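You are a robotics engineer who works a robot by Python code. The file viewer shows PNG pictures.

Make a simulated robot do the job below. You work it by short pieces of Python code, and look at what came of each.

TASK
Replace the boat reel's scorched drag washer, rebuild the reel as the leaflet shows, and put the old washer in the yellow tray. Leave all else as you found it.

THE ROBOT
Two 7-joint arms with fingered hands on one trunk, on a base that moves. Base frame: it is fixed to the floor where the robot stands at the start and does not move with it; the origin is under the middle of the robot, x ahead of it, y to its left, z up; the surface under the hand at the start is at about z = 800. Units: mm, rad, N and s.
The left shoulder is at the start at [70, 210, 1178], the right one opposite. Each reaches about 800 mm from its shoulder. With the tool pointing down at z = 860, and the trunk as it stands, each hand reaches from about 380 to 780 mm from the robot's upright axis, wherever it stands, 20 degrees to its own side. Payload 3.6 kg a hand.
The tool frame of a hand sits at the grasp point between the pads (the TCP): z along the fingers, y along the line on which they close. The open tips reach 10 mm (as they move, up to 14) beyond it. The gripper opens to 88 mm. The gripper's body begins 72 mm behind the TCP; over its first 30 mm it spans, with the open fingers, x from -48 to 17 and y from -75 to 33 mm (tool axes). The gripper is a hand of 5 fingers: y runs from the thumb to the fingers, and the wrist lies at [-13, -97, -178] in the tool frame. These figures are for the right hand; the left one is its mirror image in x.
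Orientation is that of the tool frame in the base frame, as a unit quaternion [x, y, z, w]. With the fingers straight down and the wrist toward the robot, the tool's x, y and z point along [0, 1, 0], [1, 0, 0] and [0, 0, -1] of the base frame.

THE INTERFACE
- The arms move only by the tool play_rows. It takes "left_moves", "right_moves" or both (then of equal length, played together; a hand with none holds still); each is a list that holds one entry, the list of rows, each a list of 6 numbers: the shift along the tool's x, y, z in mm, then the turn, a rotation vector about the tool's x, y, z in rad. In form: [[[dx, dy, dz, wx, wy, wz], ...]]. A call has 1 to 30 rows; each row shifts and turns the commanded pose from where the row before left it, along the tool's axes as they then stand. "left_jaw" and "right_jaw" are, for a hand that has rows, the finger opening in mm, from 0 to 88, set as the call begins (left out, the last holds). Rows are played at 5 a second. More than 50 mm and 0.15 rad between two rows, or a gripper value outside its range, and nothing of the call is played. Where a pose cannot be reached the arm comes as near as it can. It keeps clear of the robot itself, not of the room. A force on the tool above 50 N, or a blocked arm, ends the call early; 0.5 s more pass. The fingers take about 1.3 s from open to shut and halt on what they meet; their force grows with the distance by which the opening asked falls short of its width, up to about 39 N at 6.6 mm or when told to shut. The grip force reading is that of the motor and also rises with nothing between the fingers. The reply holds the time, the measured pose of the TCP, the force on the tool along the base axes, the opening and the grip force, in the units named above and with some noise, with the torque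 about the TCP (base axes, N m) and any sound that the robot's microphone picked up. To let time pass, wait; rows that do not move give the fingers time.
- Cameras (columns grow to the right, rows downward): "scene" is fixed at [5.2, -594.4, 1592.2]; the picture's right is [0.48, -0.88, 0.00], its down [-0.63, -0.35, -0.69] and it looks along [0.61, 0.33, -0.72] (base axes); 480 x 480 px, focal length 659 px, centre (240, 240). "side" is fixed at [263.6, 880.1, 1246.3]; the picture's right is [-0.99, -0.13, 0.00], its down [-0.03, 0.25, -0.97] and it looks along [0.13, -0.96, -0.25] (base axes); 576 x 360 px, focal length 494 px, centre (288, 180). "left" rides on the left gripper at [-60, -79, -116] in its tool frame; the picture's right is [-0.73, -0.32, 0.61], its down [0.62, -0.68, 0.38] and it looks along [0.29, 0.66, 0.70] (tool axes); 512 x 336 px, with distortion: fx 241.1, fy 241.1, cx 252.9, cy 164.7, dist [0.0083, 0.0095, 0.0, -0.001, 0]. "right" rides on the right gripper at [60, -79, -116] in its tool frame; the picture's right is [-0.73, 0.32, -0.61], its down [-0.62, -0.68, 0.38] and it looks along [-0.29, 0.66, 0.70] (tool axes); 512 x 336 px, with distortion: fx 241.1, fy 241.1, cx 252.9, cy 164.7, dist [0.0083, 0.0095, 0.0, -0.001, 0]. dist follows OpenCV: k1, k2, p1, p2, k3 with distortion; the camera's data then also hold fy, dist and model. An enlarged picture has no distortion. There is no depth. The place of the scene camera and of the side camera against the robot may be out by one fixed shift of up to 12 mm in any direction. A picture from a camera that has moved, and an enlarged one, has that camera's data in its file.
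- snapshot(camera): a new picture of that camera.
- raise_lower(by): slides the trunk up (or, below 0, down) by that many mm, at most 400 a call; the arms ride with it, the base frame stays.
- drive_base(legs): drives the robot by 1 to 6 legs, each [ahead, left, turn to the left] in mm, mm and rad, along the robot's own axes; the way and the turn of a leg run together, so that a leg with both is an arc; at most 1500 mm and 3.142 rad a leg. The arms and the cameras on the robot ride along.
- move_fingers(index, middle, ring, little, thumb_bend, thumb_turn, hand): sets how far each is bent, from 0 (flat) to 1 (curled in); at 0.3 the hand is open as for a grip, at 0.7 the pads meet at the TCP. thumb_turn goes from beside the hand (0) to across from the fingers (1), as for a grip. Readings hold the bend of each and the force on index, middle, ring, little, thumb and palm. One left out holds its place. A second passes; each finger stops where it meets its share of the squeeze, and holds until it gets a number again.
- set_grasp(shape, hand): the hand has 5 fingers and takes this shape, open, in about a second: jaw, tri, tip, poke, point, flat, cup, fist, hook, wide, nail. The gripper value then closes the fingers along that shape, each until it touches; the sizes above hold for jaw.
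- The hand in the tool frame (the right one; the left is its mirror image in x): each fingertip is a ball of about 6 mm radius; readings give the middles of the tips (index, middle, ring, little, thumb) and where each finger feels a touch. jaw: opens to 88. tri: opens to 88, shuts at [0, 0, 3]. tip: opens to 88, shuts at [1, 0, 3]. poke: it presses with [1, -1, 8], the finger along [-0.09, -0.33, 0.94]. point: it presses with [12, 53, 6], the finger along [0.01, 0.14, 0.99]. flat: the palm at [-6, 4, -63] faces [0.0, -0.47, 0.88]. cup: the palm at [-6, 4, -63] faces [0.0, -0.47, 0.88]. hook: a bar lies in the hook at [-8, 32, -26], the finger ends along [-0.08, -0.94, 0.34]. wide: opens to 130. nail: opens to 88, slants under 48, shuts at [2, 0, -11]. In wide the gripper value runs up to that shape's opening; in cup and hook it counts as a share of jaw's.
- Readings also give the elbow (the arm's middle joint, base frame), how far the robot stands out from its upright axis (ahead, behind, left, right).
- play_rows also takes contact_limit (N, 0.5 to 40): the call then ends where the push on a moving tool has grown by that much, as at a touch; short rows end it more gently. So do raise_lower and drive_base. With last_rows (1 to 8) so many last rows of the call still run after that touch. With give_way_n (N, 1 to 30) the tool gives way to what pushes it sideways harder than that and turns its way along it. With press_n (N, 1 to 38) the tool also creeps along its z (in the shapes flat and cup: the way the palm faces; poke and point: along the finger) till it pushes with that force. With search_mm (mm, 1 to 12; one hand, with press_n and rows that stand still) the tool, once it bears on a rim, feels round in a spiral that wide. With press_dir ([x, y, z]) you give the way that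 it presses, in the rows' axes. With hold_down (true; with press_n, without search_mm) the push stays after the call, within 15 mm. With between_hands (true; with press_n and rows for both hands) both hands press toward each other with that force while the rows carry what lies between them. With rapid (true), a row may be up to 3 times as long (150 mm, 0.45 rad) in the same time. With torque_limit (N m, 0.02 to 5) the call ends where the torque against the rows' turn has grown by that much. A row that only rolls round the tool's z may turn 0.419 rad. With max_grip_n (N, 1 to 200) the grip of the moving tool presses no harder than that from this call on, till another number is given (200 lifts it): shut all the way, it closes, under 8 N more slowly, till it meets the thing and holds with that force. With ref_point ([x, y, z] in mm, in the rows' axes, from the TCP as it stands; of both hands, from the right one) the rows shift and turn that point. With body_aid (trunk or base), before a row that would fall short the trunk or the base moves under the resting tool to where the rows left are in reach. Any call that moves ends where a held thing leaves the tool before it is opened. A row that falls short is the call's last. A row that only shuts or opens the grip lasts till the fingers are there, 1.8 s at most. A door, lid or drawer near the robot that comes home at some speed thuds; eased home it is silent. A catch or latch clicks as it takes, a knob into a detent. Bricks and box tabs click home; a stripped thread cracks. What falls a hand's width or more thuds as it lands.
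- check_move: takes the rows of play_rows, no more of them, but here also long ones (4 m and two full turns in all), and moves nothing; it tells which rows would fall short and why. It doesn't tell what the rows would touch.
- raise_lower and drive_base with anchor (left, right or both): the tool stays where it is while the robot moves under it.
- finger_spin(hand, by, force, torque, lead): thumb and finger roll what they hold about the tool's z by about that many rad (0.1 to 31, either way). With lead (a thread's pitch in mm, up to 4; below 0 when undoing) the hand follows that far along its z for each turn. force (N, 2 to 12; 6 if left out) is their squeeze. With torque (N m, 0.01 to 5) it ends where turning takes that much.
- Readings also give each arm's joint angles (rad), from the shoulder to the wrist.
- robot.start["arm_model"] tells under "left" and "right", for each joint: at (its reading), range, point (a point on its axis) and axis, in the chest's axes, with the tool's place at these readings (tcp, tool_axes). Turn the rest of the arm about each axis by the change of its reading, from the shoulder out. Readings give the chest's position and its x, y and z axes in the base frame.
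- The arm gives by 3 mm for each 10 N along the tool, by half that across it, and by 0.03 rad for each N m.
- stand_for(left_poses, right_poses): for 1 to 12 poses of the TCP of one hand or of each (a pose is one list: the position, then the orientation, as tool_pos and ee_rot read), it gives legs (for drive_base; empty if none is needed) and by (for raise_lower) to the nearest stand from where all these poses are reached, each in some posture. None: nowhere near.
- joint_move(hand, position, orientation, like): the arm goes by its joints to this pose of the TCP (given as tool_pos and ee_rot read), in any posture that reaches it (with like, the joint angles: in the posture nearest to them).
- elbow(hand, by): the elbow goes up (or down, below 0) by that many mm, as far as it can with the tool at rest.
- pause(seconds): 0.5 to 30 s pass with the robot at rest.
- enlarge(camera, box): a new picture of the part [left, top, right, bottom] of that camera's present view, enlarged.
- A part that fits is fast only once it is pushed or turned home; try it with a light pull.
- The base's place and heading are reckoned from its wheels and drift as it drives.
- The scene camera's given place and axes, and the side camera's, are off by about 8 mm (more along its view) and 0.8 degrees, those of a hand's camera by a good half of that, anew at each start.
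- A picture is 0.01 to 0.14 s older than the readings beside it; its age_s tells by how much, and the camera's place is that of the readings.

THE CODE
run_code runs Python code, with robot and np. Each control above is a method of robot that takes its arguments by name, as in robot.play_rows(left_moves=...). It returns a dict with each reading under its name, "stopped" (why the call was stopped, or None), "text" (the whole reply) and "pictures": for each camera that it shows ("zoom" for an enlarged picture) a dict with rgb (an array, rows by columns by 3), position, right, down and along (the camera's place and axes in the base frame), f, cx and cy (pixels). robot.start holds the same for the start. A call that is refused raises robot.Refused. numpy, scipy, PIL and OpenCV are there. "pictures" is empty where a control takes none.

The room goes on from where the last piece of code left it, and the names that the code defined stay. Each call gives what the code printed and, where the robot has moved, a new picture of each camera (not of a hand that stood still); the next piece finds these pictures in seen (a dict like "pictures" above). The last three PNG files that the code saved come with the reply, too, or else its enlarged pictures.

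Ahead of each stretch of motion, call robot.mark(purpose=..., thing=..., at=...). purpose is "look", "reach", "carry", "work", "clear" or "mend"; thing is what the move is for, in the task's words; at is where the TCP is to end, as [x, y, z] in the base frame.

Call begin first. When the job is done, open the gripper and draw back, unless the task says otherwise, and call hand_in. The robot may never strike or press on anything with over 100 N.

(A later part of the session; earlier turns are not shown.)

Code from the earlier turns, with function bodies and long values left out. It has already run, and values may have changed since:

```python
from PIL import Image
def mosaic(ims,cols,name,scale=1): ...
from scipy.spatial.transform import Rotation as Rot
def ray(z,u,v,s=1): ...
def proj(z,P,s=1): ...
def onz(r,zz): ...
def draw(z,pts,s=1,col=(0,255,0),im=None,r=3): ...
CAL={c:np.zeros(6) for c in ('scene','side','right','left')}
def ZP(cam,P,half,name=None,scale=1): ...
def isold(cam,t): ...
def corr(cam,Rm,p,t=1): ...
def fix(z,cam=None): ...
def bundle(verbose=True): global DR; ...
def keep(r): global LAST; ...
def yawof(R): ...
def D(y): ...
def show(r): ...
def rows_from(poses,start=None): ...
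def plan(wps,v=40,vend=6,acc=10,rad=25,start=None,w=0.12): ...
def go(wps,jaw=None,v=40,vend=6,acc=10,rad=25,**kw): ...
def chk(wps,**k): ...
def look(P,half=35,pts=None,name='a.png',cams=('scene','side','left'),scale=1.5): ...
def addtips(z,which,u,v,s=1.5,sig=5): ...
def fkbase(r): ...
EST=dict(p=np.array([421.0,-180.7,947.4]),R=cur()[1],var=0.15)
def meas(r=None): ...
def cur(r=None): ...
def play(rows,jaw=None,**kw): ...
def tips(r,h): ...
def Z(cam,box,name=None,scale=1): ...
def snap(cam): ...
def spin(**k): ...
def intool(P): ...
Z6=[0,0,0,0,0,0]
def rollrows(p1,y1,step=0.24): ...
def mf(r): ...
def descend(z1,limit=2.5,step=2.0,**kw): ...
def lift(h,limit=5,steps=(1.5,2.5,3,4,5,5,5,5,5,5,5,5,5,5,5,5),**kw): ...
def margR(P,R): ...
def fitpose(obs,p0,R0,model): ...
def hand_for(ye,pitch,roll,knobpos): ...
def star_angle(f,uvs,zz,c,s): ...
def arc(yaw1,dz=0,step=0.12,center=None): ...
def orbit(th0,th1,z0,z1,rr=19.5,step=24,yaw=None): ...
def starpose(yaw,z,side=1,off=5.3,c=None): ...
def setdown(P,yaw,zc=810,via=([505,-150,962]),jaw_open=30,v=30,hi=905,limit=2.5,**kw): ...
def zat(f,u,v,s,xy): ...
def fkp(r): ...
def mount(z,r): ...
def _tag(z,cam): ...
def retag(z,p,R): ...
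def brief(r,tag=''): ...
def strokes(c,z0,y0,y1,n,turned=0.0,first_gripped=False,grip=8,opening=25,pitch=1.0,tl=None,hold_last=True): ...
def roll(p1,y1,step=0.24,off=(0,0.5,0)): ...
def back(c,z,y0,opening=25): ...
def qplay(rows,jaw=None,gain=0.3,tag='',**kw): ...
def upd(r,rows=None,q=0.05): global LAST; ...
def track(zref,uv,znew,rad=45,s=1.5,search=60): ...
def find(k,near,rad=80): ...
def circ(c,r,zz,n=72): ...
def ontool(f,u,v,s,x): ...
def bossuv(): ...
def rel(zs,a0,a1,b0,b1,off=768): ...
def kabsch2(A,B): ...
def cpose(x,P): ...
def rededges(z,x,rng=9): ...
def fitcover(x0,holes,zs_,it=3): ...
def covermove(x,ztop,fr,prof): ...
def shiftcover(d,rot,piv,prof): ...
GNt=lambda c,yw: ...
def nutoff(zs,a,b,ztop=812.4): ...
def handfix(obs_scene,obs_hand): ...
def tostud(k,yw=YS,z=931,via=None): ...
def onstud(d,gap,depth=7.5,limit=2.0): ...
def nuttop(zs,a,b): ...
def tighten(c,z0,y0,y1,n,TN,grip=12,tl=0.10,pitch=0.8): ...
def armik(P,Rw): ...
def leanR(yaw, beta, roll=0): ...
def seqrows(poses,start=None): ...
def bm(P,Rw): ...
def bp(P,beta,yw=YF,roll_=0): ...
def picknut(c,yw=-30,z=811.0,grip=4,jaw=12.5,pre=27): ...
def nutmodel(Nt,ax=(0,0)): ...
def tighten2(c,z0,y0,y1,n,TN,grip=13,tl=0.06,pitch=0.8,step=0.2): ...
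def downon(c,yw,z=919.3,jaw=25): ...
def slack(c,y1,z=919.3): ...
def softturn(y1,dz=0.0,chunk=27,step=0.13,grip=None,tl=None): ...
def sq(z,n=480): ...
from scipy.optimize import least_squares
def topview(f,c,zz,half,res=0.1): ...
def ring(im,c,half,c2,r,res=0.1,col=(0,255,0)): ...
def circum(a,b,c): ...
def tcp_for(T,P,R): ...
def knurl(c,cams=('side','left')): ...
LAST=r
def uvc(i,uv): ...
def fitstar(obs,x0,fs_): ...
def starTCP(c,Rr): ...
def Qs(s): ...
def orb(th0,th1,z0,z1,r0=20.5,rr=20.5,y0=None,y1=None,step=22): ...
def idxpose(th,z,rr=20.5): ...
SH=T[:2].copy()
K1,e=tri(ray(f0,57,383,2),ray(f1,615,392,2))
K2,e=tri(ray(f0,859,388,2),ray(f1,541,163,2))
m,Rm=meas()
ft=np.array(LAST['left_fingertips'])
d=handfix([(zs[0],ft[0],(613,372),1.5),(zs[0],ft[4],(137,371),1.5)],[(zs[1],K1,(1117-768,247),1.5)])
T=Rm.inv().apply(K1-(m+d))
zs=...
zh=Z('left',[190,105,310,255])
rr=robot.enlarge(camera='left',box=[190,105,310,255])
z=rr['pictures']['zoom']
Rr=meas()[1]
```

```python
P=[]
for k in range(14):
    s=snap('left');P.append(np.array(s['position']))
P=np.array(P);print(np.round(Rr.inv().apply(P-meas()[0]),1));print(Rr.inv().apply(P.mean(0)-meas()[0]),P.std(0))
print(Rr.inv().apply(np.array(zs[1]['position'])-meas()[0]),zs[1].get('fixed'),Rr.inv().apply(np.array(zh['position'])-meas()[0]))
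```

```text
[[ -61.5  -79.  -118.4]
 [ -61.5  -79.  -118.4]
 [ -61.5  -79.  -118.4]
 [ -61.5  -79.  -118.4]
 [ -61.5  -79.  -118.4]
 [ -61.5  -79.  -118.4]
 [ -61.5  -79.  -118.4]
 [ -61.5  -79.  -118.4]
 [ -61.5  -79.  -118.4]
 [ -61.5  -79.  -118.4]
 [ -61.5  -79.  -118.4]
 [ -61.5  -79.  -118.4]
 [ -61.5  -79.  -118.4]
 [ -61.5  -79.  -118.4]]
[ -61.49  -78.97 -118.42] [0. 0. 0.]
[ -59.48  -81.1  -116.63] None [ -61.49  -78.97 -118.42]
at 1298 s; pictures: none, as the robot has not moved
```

```python
s=snap('left');A0=Rr.inv().apply(np.stack([s['right'],s['down'],s['along']])).T;print(np.round(A0,4))
An=np.array([[-0.73,-0.32,0.61],[0.62,-0.68,0.38],[0.29,0.66,0.70]]).T;U_,_,Vt=np.linalg.svd(An);An=U_@Vt
print(np.degrees(Rot.from_matrix(An.T@A0).as_rotvec()))
def toolcam(z):
    c=CAL['left'];Rm=An@Rot.from_rotvec(c[3:]).as_matrix();p=np.array([-60,-79,-116.])+An@c[:3]
    y=dict(z);y.update(position=p,right=Rm[:,0],down=Rm[:,1],along=Rm[:,2],fixed=True,cam='left');return y
tc=toolcam(zh)
HM=np.array([[0,0,0],[0,92.04,0],[0,46.02,24.1]])
def res(x): 
    Pm=x[:3]+Rot.from_rotvec([0,0,x[3]]).apply(HM);return np.concatenate([proj(tc,P)-np.array(uv)/2 for P,uv in zip(Pm,[(520,502),(371,108),(524,322)])])
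so=least_squares(res,[0,0,-5,0]);print(so.x[:3],np.degrees(so.x[3]),so.fun)
for zz in (-6.5,-5,-4): print(onz(ray(tc,520,502,2),zz))
for zz in (0,2.5,5): print('index',onz(ray(toolcam(zs[1]),1110-768,135,1.5),zz))
```

```text
[[-0.73  0.62  0.29]
 [-0.32 -0.68  0.66]
 [ 0.61  0.38  0.7 ]]
[0.12 0.02 0.16]
[ 1.56 -1.71 -3.78] 0.22062000126342446 [ 0.32  0.01  0.28 -0.19 -0.69  0.16]
[ 0.14 -3.44 -6.5 ]
[ 0.97 -2.45 -5.  ]
[ 1.53 -1.78 -4.  ]
index [-1.49 15.87  0.  ]
index [-0.21 17.85  2.5 ]
index [ 1.07 19.83  5.  ]
at 1298 s; pictures: none, as the robot has not moved
```

```python
EST['p']=K1-Rm.apply(so.x[:3])
r=qplay([[0.9,-0.7,1.1,0,0,0],[0.8,-0.6,1.1,0,0,0],Z6],tag='set',gain=0)
z=ZP('left',K1-[0,0,5],25);Image.fromarray(draw(toolcam(z),np.vstack([circ([0,0],6.6,-6,16),[[0,0,-6]]]),2)).save('b.png')
r=qplay([Z6]*6,jaw=8,max_grip_n=11,tag='grip',gain=0);print(r['left_fingertips'],r.get('left_touch'))
zs=look(K1-[0,0,8],30,pts=circ(K1,6.5,830,12),name='a.png',cams=('scene','left'))
```

```text
set t 1299.2 p [643.1  18.1 823. ] yaw -62 F [-0.3 -0.5 -0.3] Mz 0.01 open 25.6 ff [0.0, 0.0, 0.1]  
grip t 1301.2 p [643.2  18.1 822.9] yaw -62 F [0.11 0.08 0.03] Mz -0.01 open 15.0 ff [4.3, 0.1, 4.4]  
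[[-0.3, 11.8, 2.9], [7.2, -3.1, -47.1], [21.8, -4.8, -52.4], [29.6, -6.5, -56.8], [0.1, -13.8, 1.9]] [[-1.5, 9.2, 2.9], None, None, None, [-0.5, -9.2, 2.3]]
at 1301 s; pictures: scene, left, side, b.png, a.png
```

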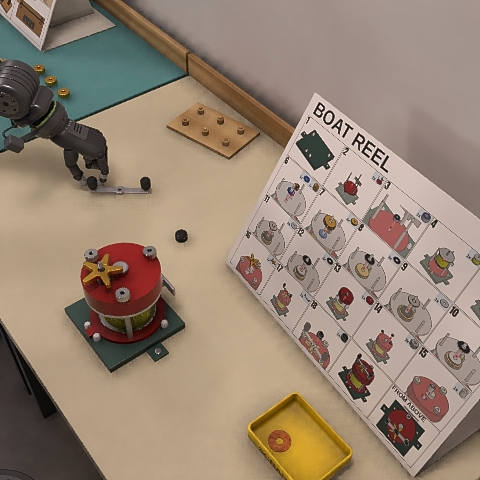

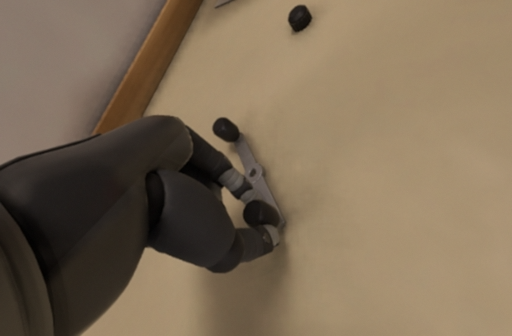

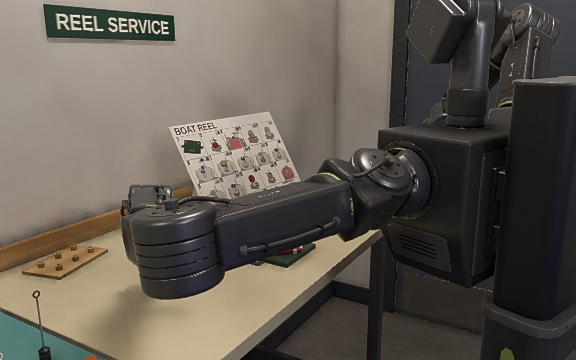

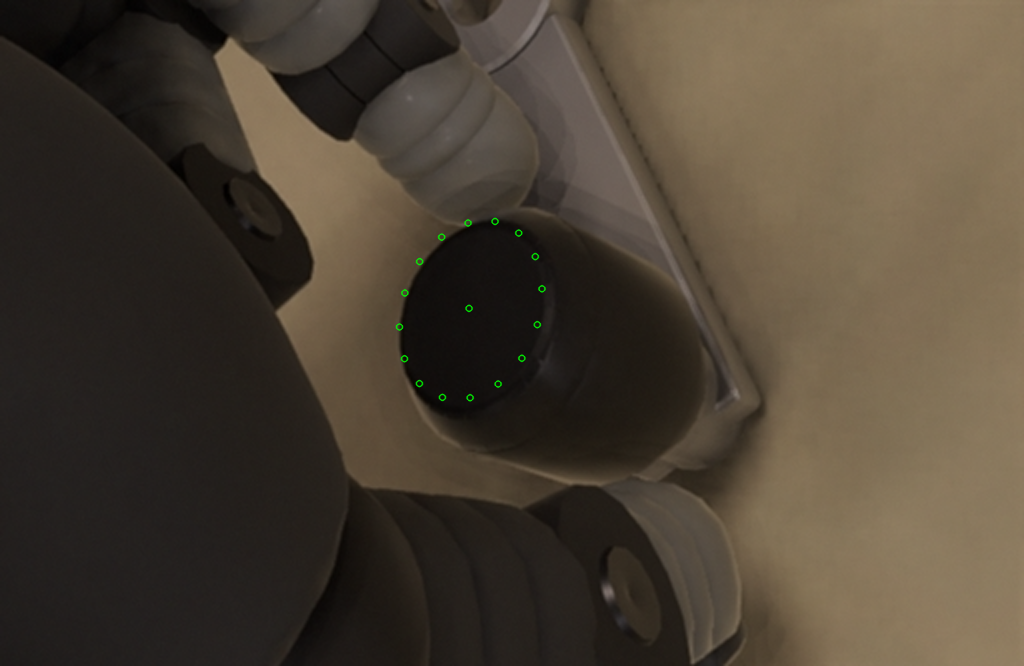

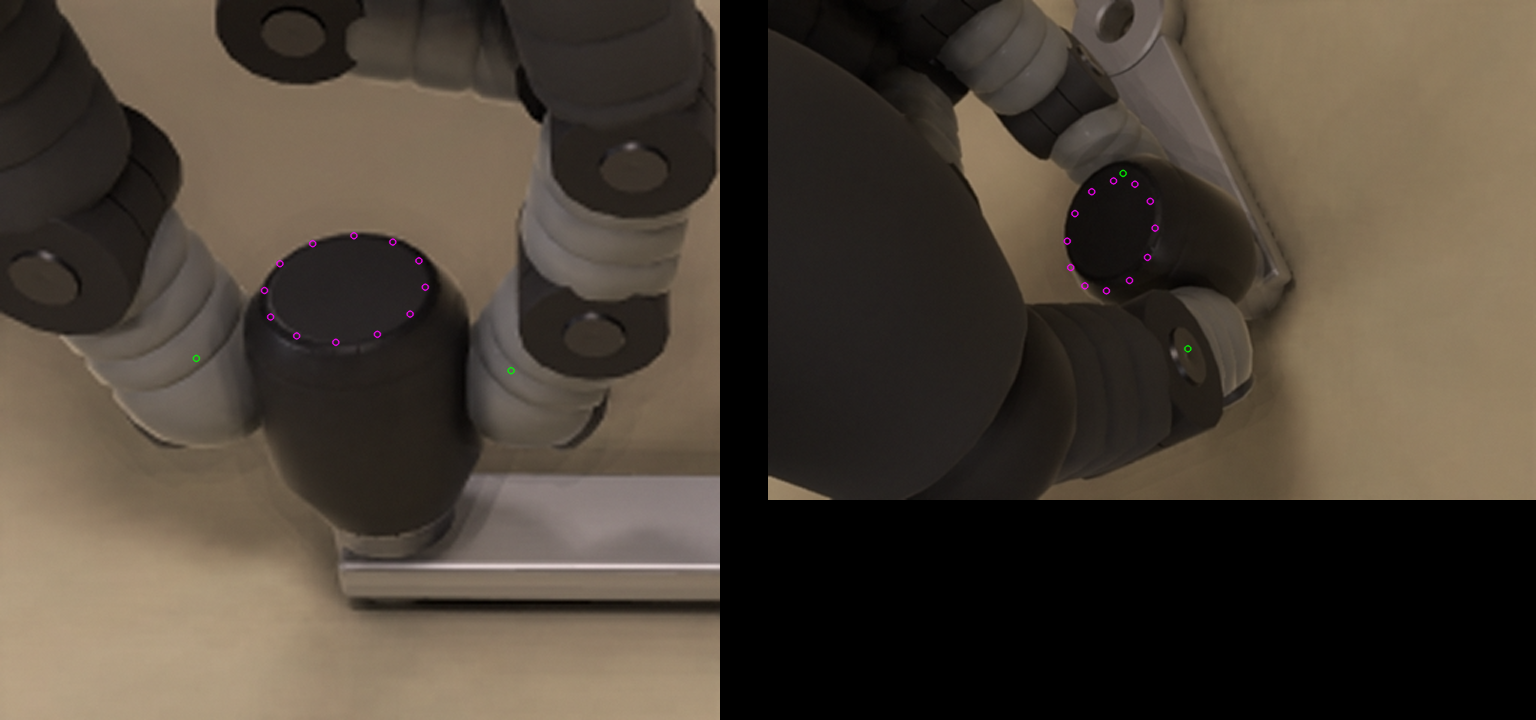

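```python
r=qplay([Z6]*4,jaw=2,max_grip_n=11,tag='grip',gain=0);print(r['left_fingertips'],r.get('left_touch'),r['left_grip_force'])
robot.mark(purpose='carry',thing='handle',at=[437.,-139.,954.])
p,R=cur()
r=qplay(rows_from([(p+[0,0,z],R) for z in (1.5,4,8,13,18,21)])+[Z6,Z6],tag='lift',gain=0.2);print(r['left_fingertips'],r.get('left_touch'))
zs=[ZP('scene',np.array([660,-15,835.]),62),Z('left',[190,105,310,255])]
mosaic([np.array(Image.fromarray(z['rgb']).resize((z['rgb'].shape[1]*2,z['rgb'].shape[0]*2),Image.LANCZOS)) for z in zs],2,'a.png')
```

```text
grip t 1302.2 p [643.2  18.1 822.9] yaw -62 F [-0.09 -0.2   0.13] Mz -0.01 open 15.0 ff [4.2, 0.1, 4.3]  
[[-0.3, 11.8, 2.9], [7.2, -3.1, -47.1], [21.8, -4.8, -52.4], [29.6, -6.5, -56.8], [0.1, -13.8, 1.9]] [[-1.6, 9.4, 2.5], None, None, None, [-1.5, -9.5, 2.0]] 5.1
lift t 1303.9 p [643.4  19.4 844.7] yaw -62 F [0.12 0.23 0.57] Mz 0.01 open 14.8 ff [4.2, 0.0, 4.2]  
[[0.5, 12.2, 2.7], [7.2, -3.1, -47.1], [21.8, -4.8, -52.4], [29.6, -6.5, -56.8], [0.0, -12.6, 2.2]] [[-0.8, 8.4, 2.4], None, None, None, [-1.2, -9.3, 1.9]]
at 1304 s; pictures: scene, left, side
```

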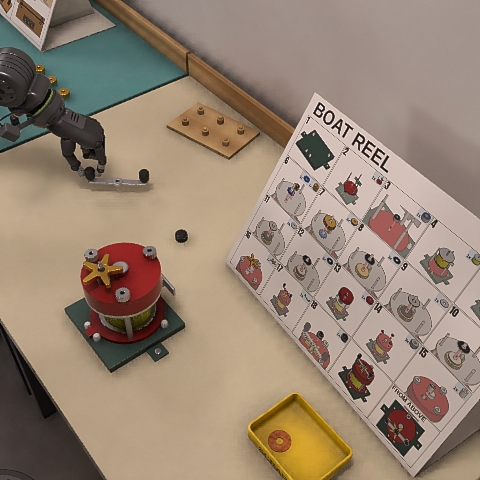

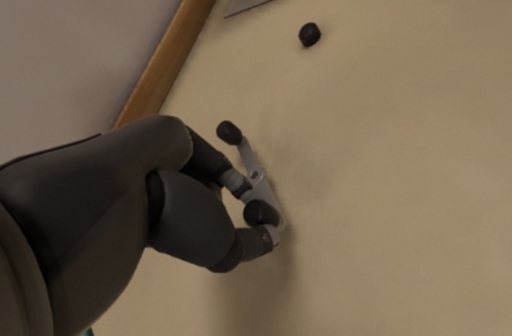

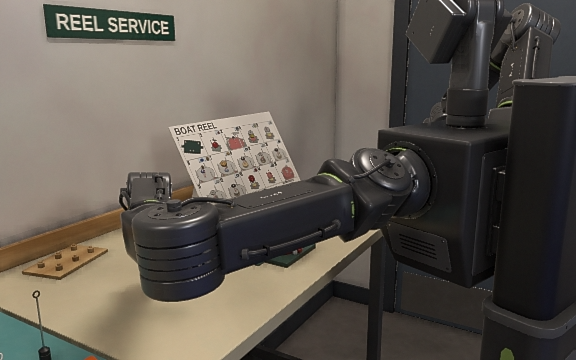

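```python
print(LAST['text'][-900:])
Image.fromarray(zs[0]['rgb']).resize((960,960),Image.LANCZOS).save('a.png');Image.fromarray(zs[1]['rgb']).resize((1024,666),Image.LANCZOS).save('b.png')
```

```text
32.0]
right_tool_pos: [112.6, -534.7, 899.3]
right_ee_rot: [0.919, 0.395, 0.001, -0.001]
right_contact_force: [-0.3, 0.8, 0.2]
right_mean force: [-0.55, 0.53, 0.18]
right_moment: [-0.05, 0.03, 0.05]
right_opening: 87.4
right_grip_force: 0.0
right_shape: jaw
right_bend: [0.3, 0.3, 0.3, 0.3, 0.3, 0.97]
right_finger forces: [0.1, 0.1, 0.0, 0.0, 0.0, 0.1]
right_fingertips: [[4.9, 48.9, 1.8], [-9.4, 49.5, 2.8], [-23.8, 50.1, 0.0], [-35.9, 48.2, -15.6], [-0.5, -50.4, 1.2]]
right_joint angles: [-0.18, 2.559, -0.401, 2.171, 1.599, -0.056, 0.85]
right_elbow: [-112.1, -333.5, 1288.5]
left joints allow a turn about the tool's z of: [1.396, -1.222]
trunk travel left (down, up): [-585.0, 355.0]
robot x, y, heading: [53.8, 44.2, -0.758]
stands out: [505.0, 267.0, 582.0, 463.0]
chest position: [57.3, 45.6, 1048.5]
chest axes: [[0.726, -0.6876, -0.0016], [0.6876, 0.726, -0.0004], [0.0015, -0.0008, 1.0]]
at 1304 s; pictures: a.png, b.png
```

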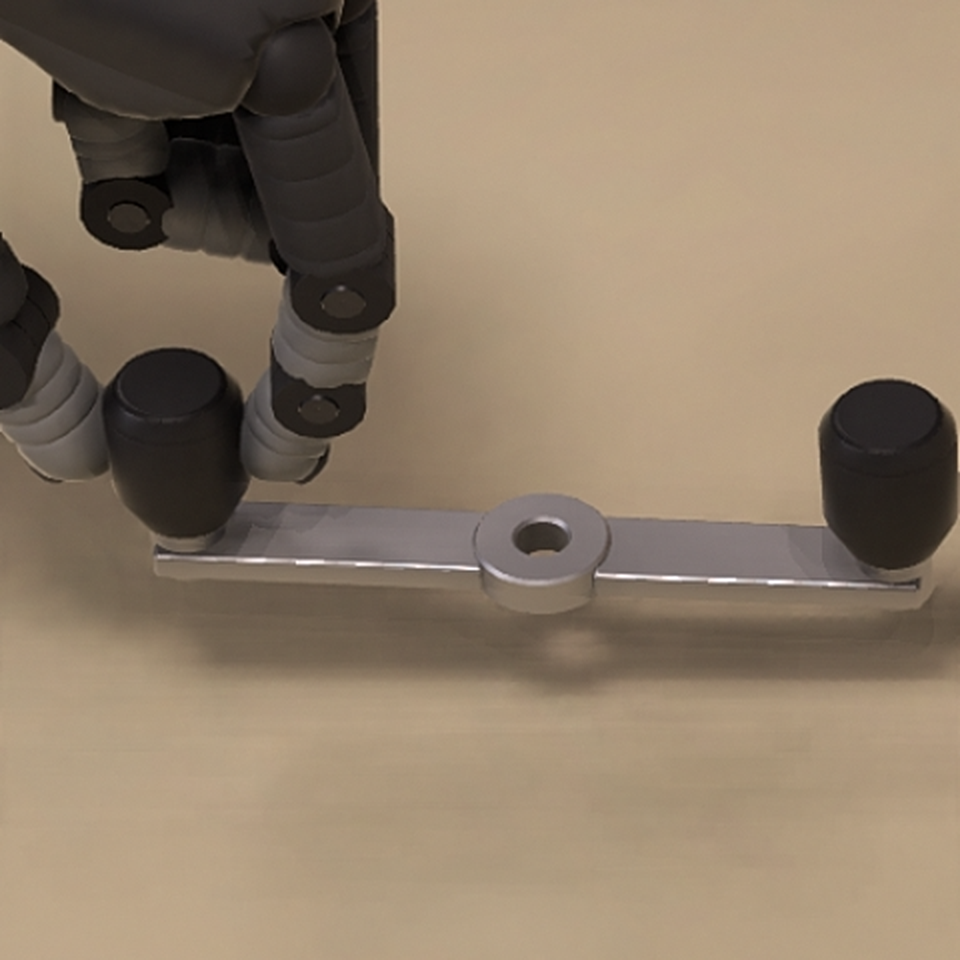

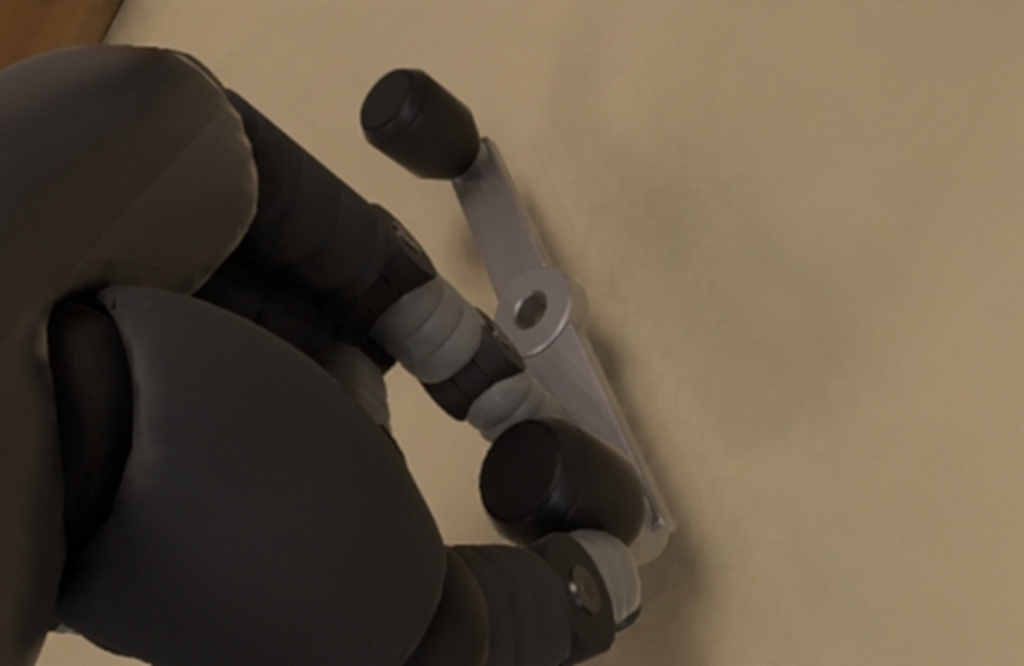

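```python
def fithandle(obs_hand,zh,obs_w,x0=None):
    """pose of the handle in the tool frame (6) and shift of the hand (3); obs: {feature index: uv at zoom scale 1}"""
    tc=toolcam(zh);m,Rm=meas()
    def pts(x): return x[:3]+Rot.from_rotvec(x[3:6]).apply(HM-HM[2])
    def res(x):
        Pm=pts(x);o=[]
        for i,uv in obs_hand.items(): o+=list((proj(tc,Pm[i])-np.array(uv))*np.linalg.norm(Pm[i]-tc['position'])/tc['f'])
        for z,ob in obs_w:
            f=fix(z)
            for i,uv in ob.items():
                P=m+x[6:9]+Rm.apply(Pm[i]);o+=list((proj(f,P)-np.array(uv))*np.linalg.norm(P-f['position'])/f['f'])
        return np.r_[o,0.2*x[6:9]]
    so=least_squares(res,np.r_[0,46,20,0,0,0,0,0,0] if x0 is None else x0);x=so.x
    Rw=Rm*Rot.from_rotvec(x[3:6]);hub=m+x[6:9]+Rm.apply(x[:3])
    print('hub in tool',x[:3],'rot deg',np.degrees(x[3:6]),'shift',x[6:9],'res',np.round(so.fun[:-3],1))
    print('hub top',hub,'up axis',np.round(np.degrees(-Rw.apply([0,0,1])[:2]),1),'bar yaw',np.degrees(np.arctan2(*Rw.apply([0,1,0])[[1,0]])))
    return x,hub,Rw
h2=lambda d:{k:np.array(v)/2 for k,v in d.items()}
x,hub,Rw=fithandle(h2({0:(519,471),1:(386,98),2:(531,309)}),zs[1],[(zs[0],h2({0:(171,383),1:(888,414),2:(542,536)}))])
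zref=zs[1]
wps=[(np.array([600,-25,849.]),D(-66)),(np.array([562,-68,858.]),D(-72))]
chk(wps,v=13,rad=30,acc=4,vend=4)
r=go(wps,v=13,rad=30,acc=4,vend=4)
z=Z('left',[190,105,310,255]);mosaic([zref['rgb'],z['rgb'],np.abs(z['rgb'].astype(int)-zref['rgb']).clip(0,85).astype(np.uint8)*3],3,'a.png')
```

```text
hub in tool [-1.65 44.43 19.26] rot deg [ 3.44  0.36 -0.2 ] shift [-0.   -0.3  -0.24] res [-0.1 -0.1  0.  -0.   0.   0.1 -0.  -0.  -0.1 -0.1  0.1  0.1]
hub top [662.9  -20.9  825.29] up axis [ 1.3 -3.1] bar yaw -61.66499372767958
12 every row is in reach
left fingertips at the last pose, as now bent (base frame): [[567.0, -81.0, 855.0], [568.0, -64.0, 905.0], [581.0, -58.0, 911.0], [589.0, -53.0, 915.0], [559.0, -57.0, 856.0]]
t 1306.8 stop: None | p [564.3 -68.5 858.3] yaw -72.4 tilt [ 0.02 -0.11] F [0.4, 0.0, -0.5] M [0.0, 0.02, 0.0] open 14.8 grip 4.9 ff [4.2, 0.0, 0.1, 0.1, 4.2, 0.1]
   tips [[0.5, 12.2, 2.7], [7.2, -3.1, -47.1], [21.8, -4.8, -52.4], [29.6, -6.5, -56.8], [0.0, -12.6, 2.2]] q [2.026, 1.408, -2.108, 2.218, 1.342, -0.843, 0.387] chest z 1048.9
   * left_touch: [[-1.2, 9.2, 2.2], -, -, -, [-0.9, -8.5, 1.6]]
   * left joints allow a turn about the tool's z of: [1.92, -1.745]
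   est [562.82 -68.18 858.11]
at 1307 s; pictures: scene, left, side, a.png
```

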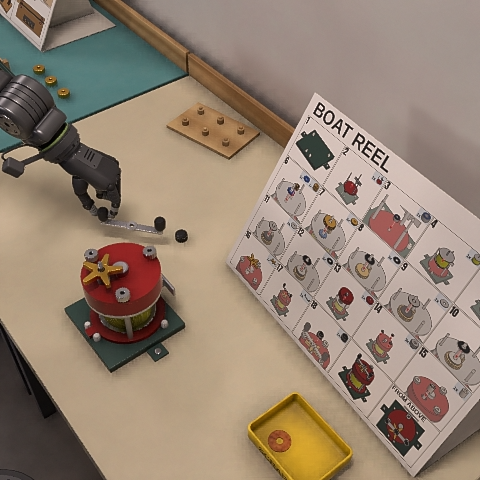

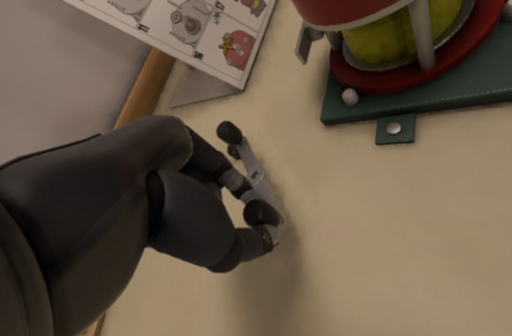

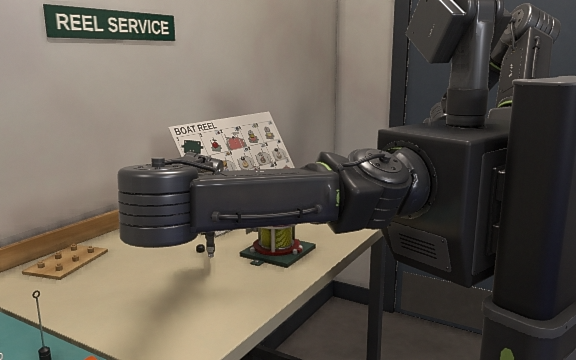

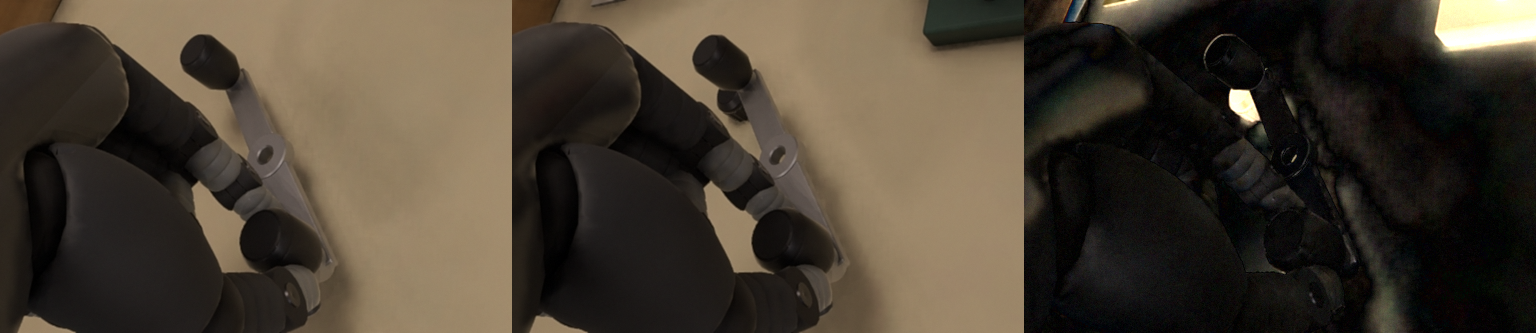

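```python
HT=x[:3].copy();RH=Rot.from_rotvec(x[3:6])
def hpose(c,yaw=-114): 
    Rr=D(yaw)*RH.inv();return (np.array(c,float)-Rr.apply(HT),Rr)
z=ZP('scene',np.r_[SH,940],20);Image.fromarray(draw(fix(z),np.array([[*SH,944.3]]),1.5)).save('b.png');zsh=z
wps=[(np.array([545,-80,900.]),D(-76)),(np.array([520,-95,975.]),D(-86)),hpose([SH[0]+25,SH[1]+6,964],-107),hpose([*SH,956.5])]
chk(wps,v=14,rad=35,acc=4,vend=3)
r=go(wps,v=14,rad=35,acc=4,vend=3)
zs=[ZP('scene',np.r_[SH,955],58),Z('left',[190,105,310,255]),ZP('side',np.r_[SH,945],40)]
Image.fromarray(zs[0]['rgb']).resize((960,960),Image.LANCZOS).save('a.png');mosaic([np.array(Image.fromarray(z['rgb']).resize((z['rgb'].shape[1]*2,z['rgb'].shape[0]*2),Image.LANCZOS)) for z in zs[1:]],1,'c.png')
```

```text
19 every row is in reach
left fingertips at the last pose, as now bent (base frame): [[433.0, -153.0, 971.0], [447.0, -139.0, 1019.0], [461.0, -142.0, 1025.0], [470.0, -144.0, 1029.0], [444.0, -129.0, 970.0]]
t 1311.1 stop: None | p [ 437.6 -141.3  973.2] yaw -114.2 tilt [-1.91 -2.87] F [0.5, -0.1, -0.5] M [-0.01, 0.02, -0.01] open 13.9 grip 4.9 ff [3.9, 0.0, 0.0, 0.0, 3.9, 0.0]
   tips [[-0.1, 11.4, 2.8], [7.2, -3.1, -47.1], [21.1, -4.1, -53.5], [30.9, -5.2, -58.0], [-1.0, -13.5, 3.6]] q [2.075, 1.107, -1.808, 2.18, 2.026, -0.932, -0.223] chest z 1049.6
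   * left_touch: [[-0.6, 9.6, 2.5], -, -, -, [-1.8, -8.8, 3.6]]
   * left joints allow a turn about the tool's z of: [1.222, -2.967]
   est [ 438.18 -141.03  973.12]
at 1311 s; pictures: scene, left, side, b.png, a.png, c.png
```

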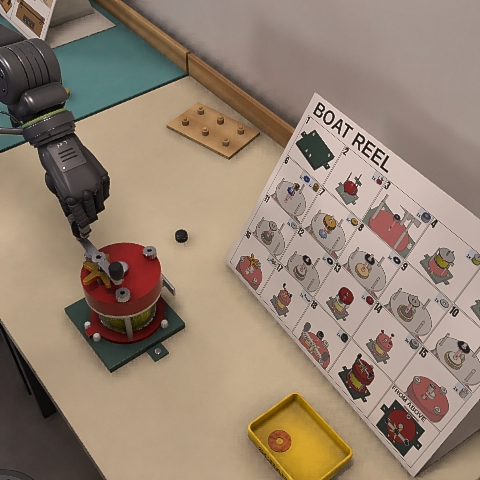

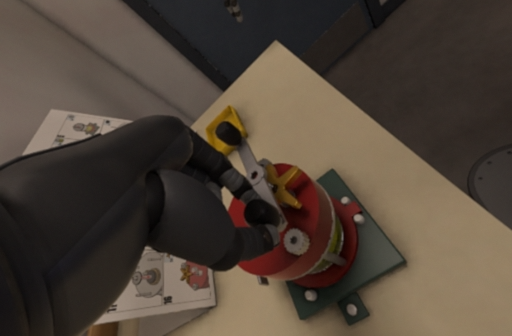

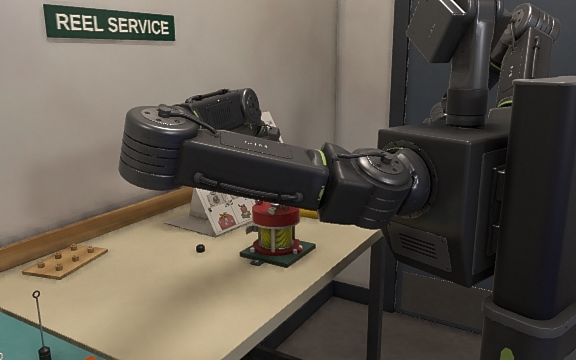

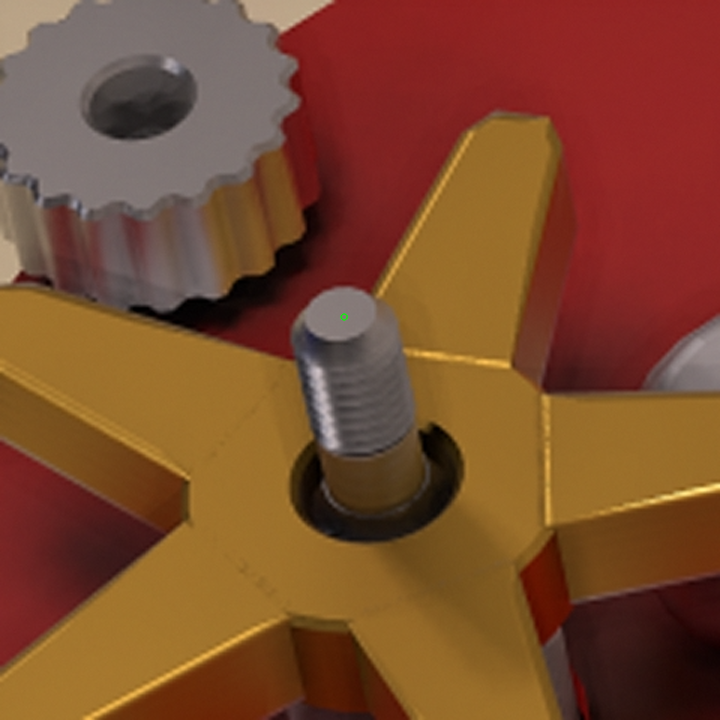

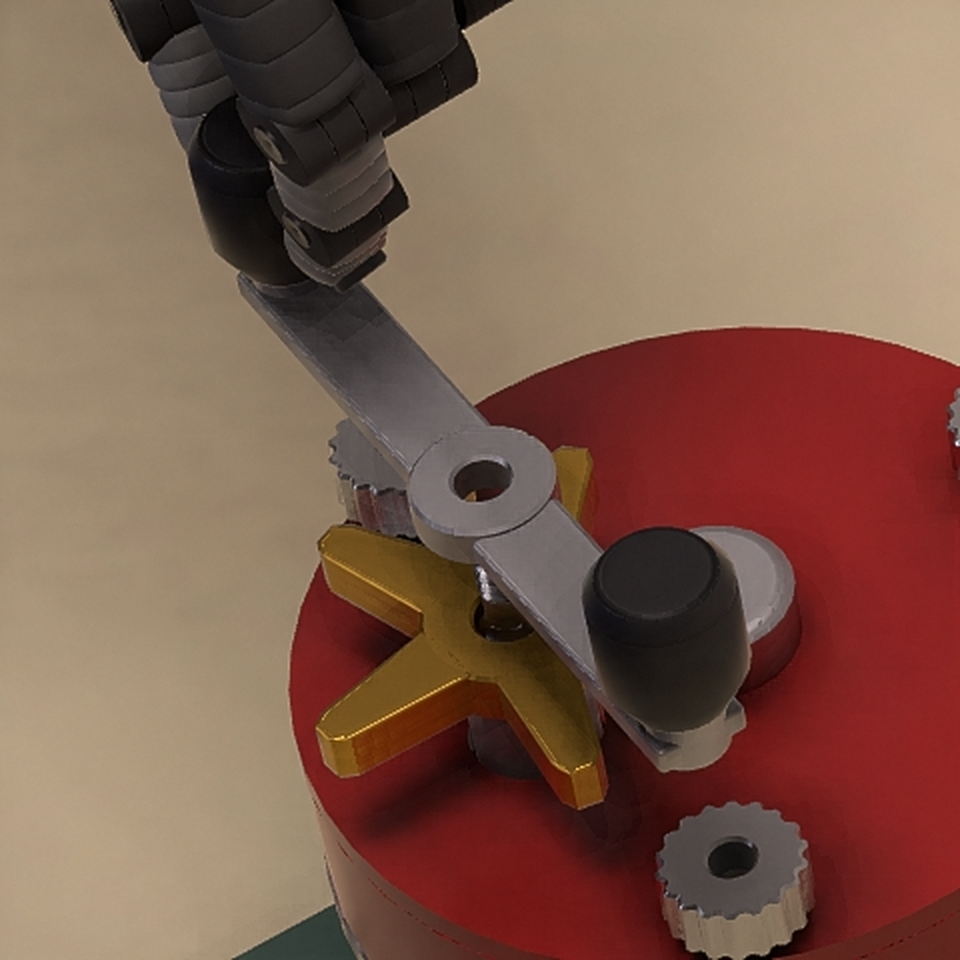

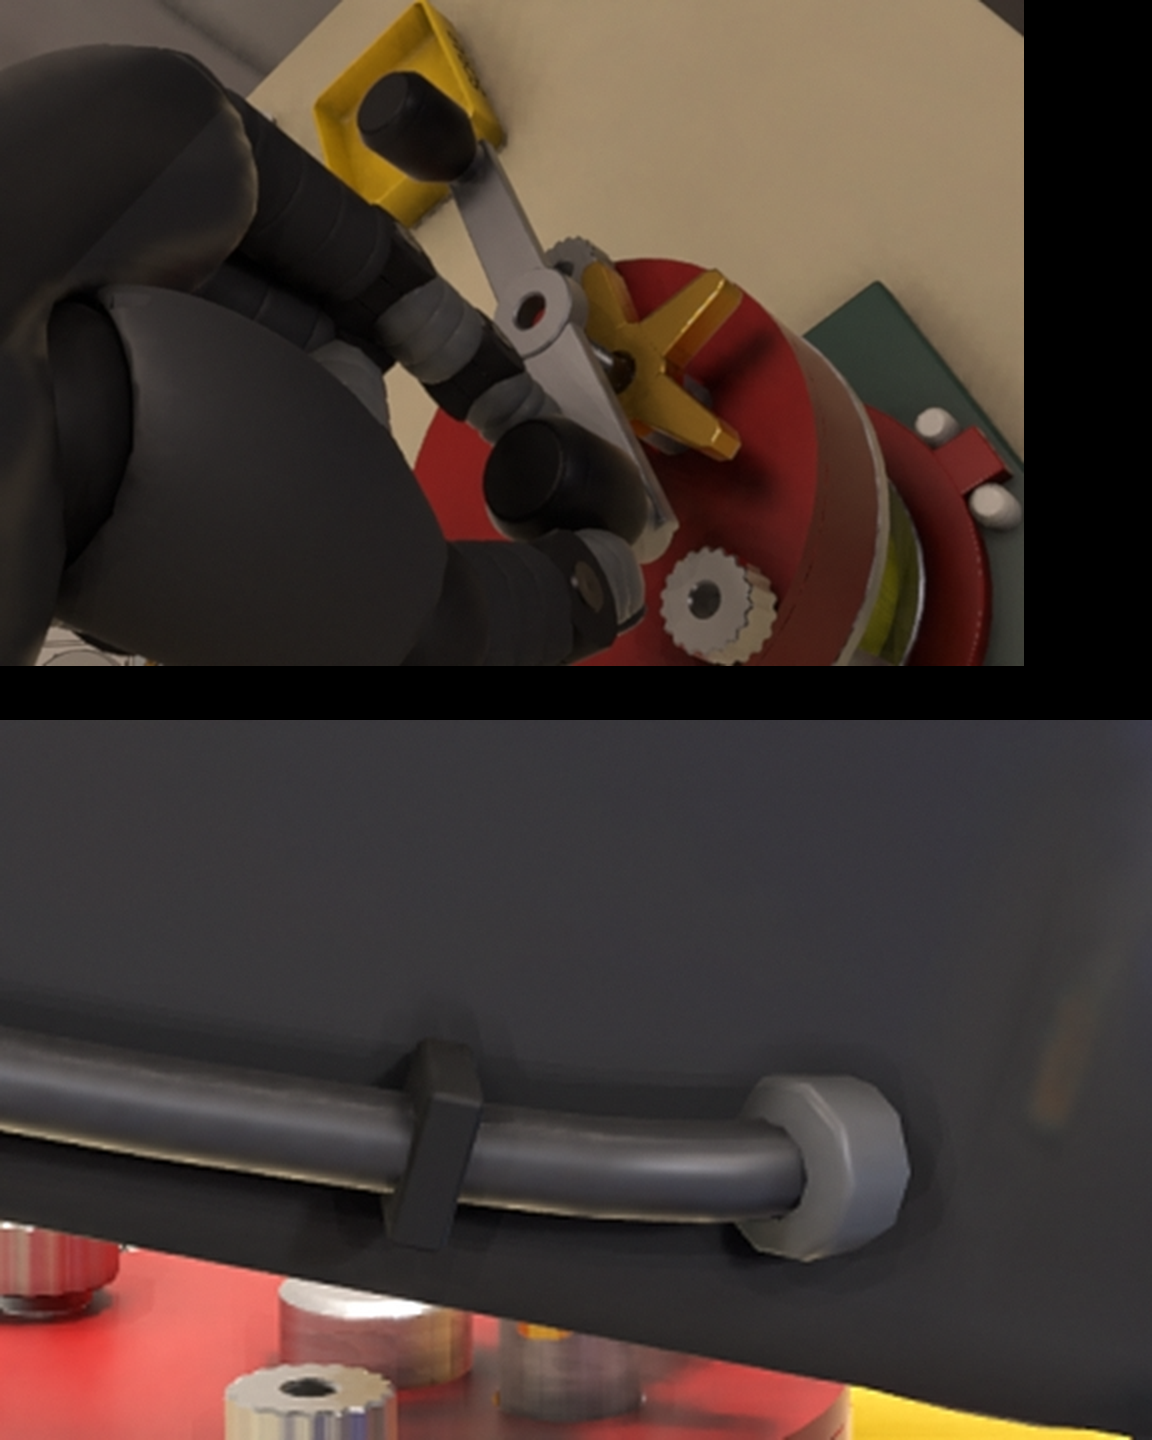

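```python
fsc=fix(zs[0]);fsh=fix(zsh)
SHt=onz(ray(fsh,340,314,1.5),944.3);cSt=onz(ray(fsh,377,480,1.5),930.0);nL=onz(ray(fsh,139,97,1.5),919.4);print(SHt,cSt,nL)
t162=onz(ray(fsc,328,735,2),930);t90=onz(ray(fsc,328,535,2),930);t234=onz(ray(fsc,580,765,2),930);print(t162,t90,t234)
def fithandle2(obs_hand,zh,obs_w,wpts):
    tc=toolcam(zh);m,Rm=meas()
    def pts(x): return x[:3]+Rot.from_rotvec(x[3:6]).apply(HM-HM[2])
    def res(x):
        Pm=pts(x);o=[]
        for i,uv in obs_hand.items(): o+=list((proj(tc,Pm[i])-np.array(uv))*np.linalg.norm(Pm[i]-tc['position'])/tc['f'])
        for z,ob in obs_w:
            f=fix(z)
            for i,uv in ob.items():
                P=m+x[6:9]+Rm.apply(Pm[i]);o+=list((proj(f,P)-np.array(uv))*np.linalg.norm(P-f['position'])/f['f'])
        for P,uv in wpts:
            T=Rm.inv().apply(P-m-x[6:9]);o+=list(0.7*(proj(tc,T)-np.array(uv))*np.linalg.norm(T-tc['position'])/tc['f'])
        return np.r_[o,0.1*x[6:9]]
    so=least_squares(res,np.r_[0,46,20,0,0,0,0,0,0]);x=so.x
    Rw=Rm*Rot.from_rotvec(x[3:6]);hub=m+x[6:9]+Rm.apply(x[:3])
    print('hub in tool',x[:3],'rot deg',np.degrees(x[3:6]),'shift',x[6:9],'res',np.round(so.fun[:-3],1))
    print('hub top',hub,'up axis',np.round(np.degrees(-Rw.apply([0,0,1])[:2]),1),'bar yaw',np.degrees(np.arctan2(*Rw.apply([0,1,0])[[1,0]])))
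    return x,hub,Rw
m,Rm=meas();tc=toolcam(zs[1])
for P in (t162,t90,t234,nL,cSt): print(proj(tc,Rm.inv().apply(P-m))*2)
x,hub,Rw=fithandle2(h2({0:(523,470),1:(384,101),2:(530,311)}),zs[1],[(zs[0],h2({1:(656,572),2:(482,481)}))],[(nL,np.array((704,599))/2),(t162,np.array((718,274))/2),(t90,np.array((719,437))/2),(cSt,np.array((616,373))/2)])
```

```text
[ 418.51 -181.24  944.3 ] [ 418.53 -181.2   930.  ] [ 442.78 -144.74  919.4 ]
[ 392.15 -173.25  930.  ] [ 418.46 -153.54  930.  ] [ 402.76 -203.19  930.  ]
[716.83 273.56]
[712.77 438.2 ]
[590.56 266.11]
[702.02 598.58]
[614.25 372.44]
hub in tool [-1.25 44.69 19.73] rot deg [ 3.08  0.61 -0.89] shift [ 0.24 -0.18  0.42] res [ 0.   0.  -0.1 -0.   0.1 -0.  -0.   0.1  0.1 -0.1  0.1 -0.1  0.2 -0.  -0.4  0.2  0.1 -0.1]
hub top [ 417.72 -182.63  956.6 ] up axis [0.1 0.3] bar yaw -113.36577084083326
at 1311 s; pictures: none, as the robot has not moved
```

```python
SH=SHt[:2].copy();dxy=SH-hub[:2];p,R=cur()
r=qplay(rows_from([(p+np.r_[dxy*s,-dz],R) for s,dz in ((0.5,1),(1,2.5),(1,4),(1,5.5),(1,7),(1,8.3),(1,9.5),(1,10.3))])+[Z6],tag='down',gain=0,contact_limit=2.0)
zs=[ZP('scene',np.r_[SH,950],50),Z('left',[190,105,310,255])]
Image.fromarray(zs[0]['rgb']).resize((960,960),Image.LANCZOS).save('a.png');Image.fromarray(zs[1]['rgb']).resize((1024,666),Image.LANCZOS).save('b.png')
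```

```text
down t 1313.1 p [ 438.6 -139.5  964. ] yaw -114 F [ 0.3 -0.4 -0.4] Mz 0.02 open 13.8 ff [4.1, 0.0, 3.8]
at 1313 s; pictures: scene, left, side, a.png, b.png
```

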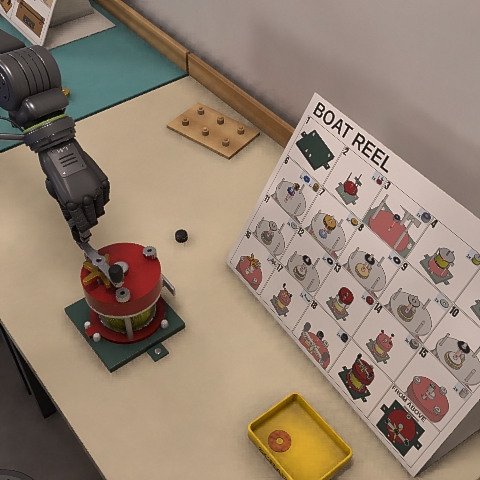

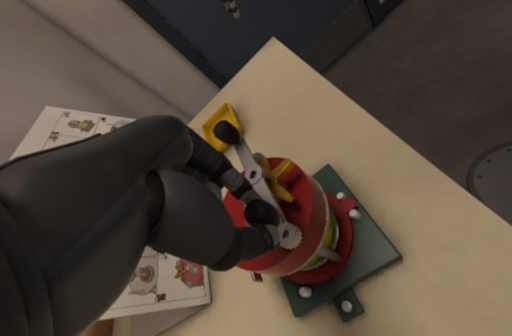

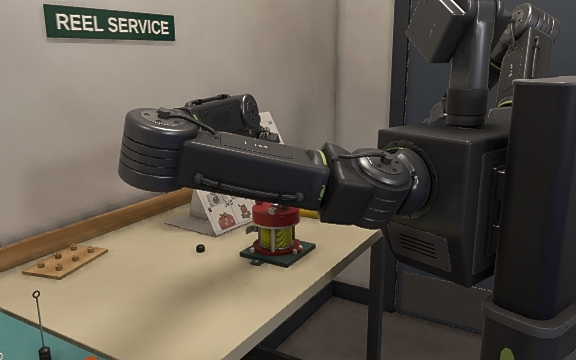

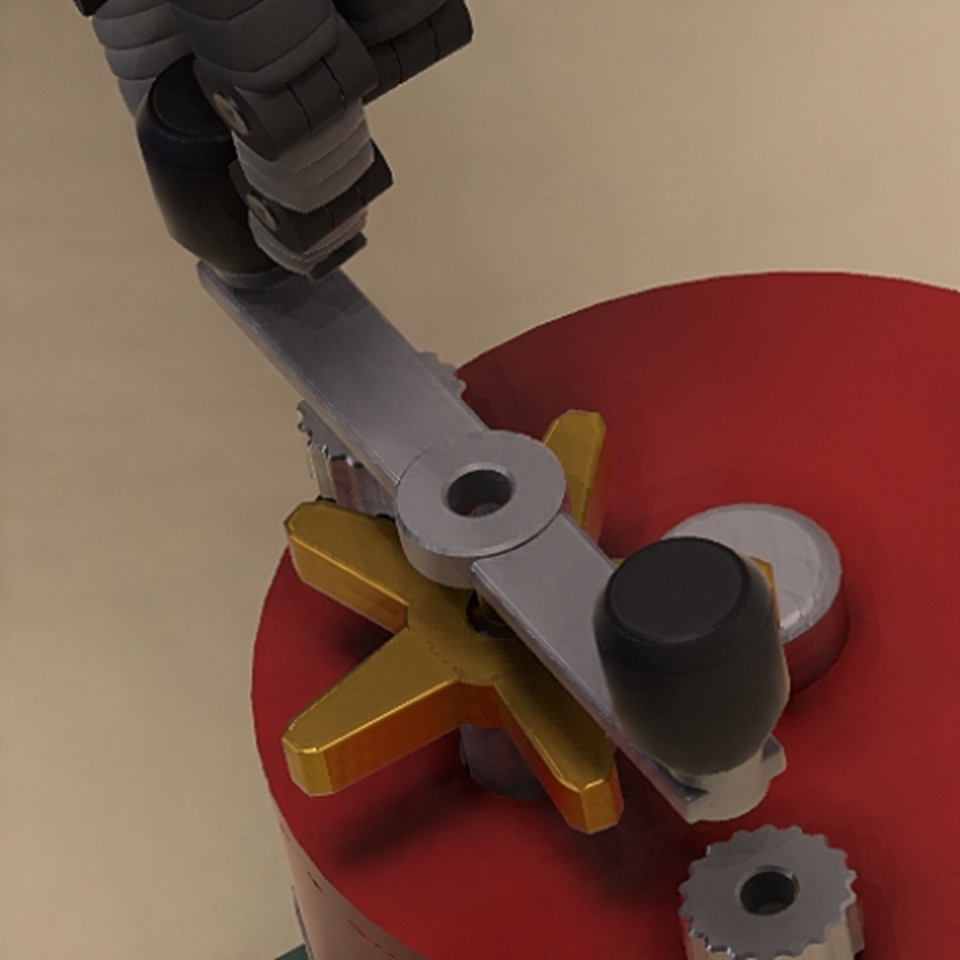

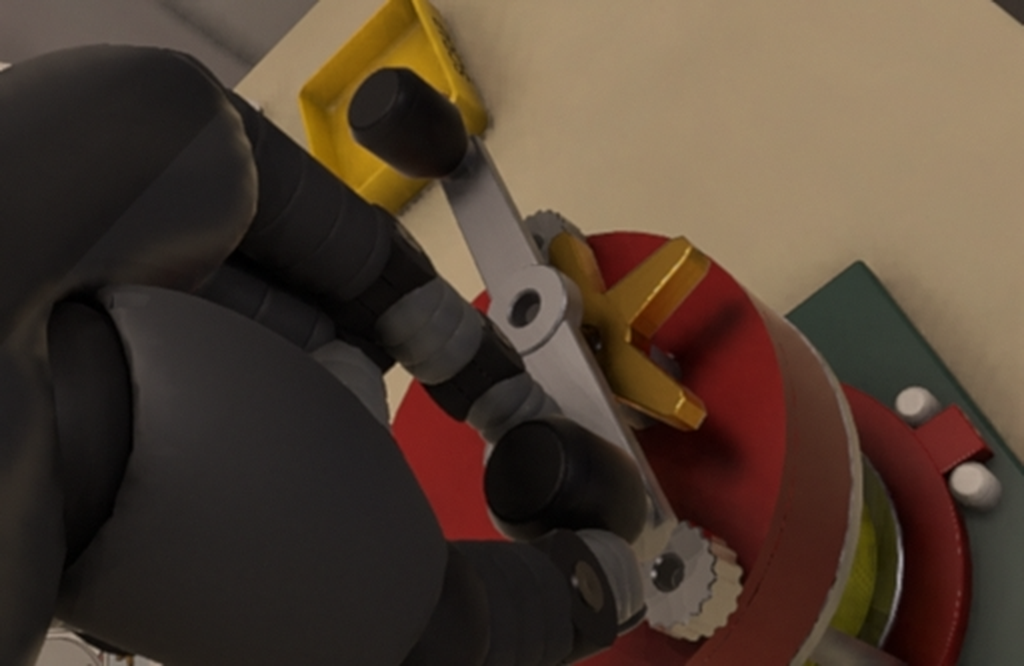

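```python
x,hub,Rw=fithandle2(h2({0:(524,470),1:(375,97),2:(525,308)}),zs[1],[(zs[0],h2({1:(678,590),2:(480,491)}))],[(nL,np.array((667,573))/2),(t162,np.array((686,241))/2),(t90,np.array((689,405))/2)])
```

```text
hub in tool [-1.35 44.44 18.04] rot deg [ 2.07  1.06 -1.28] shift [ 0.38 -0.2  -0.93] res [ 0.   0.   0.  -0.1  0.1 -0.   0.1 -0.   0.  -0.1  0.4 -0.1  0.3 -0.1 -0.9  0.3]
hub top [ 419.03 -180.57  947.77] up axis [0.  1.5] bar yaw -112.8500433249052
at 1313 s; pictures: none, as the robot has not moved
```

```python
dxy=(SH-hub[:2])*1.3;p,R=cur()
r=qplay(rows_from([(p+np.r_[dxy*s,-dz],R) for s,dz in ((0.6,0),(1,0.4),(1,1.2),(1,2.2),(1,3.2))])+[Z6],tag='down',gain=0,contact_limit=2.0)
zs=[ZP('scene',np.r_[SH,950],50),Z('left',[190,105,310,255])]
Image.fromarray(zs[0]['rgb']).resize((960,960),Image.LANCZOS).save('a.png');Image.fromarray(zs[1]['rgb']).resize((1024,666),Image.LANCZOS).save('b.png')
```

```text
down t 1314.6 p [ 439.4 -140.8  959.4] yaw -114 F [0.1 0.1 0.6] Mz 0.03 open 13.7 ff [3.7, 0.0, 4.2]
at 1315 s; pictures: scene, left, side, a.png, b.png
```

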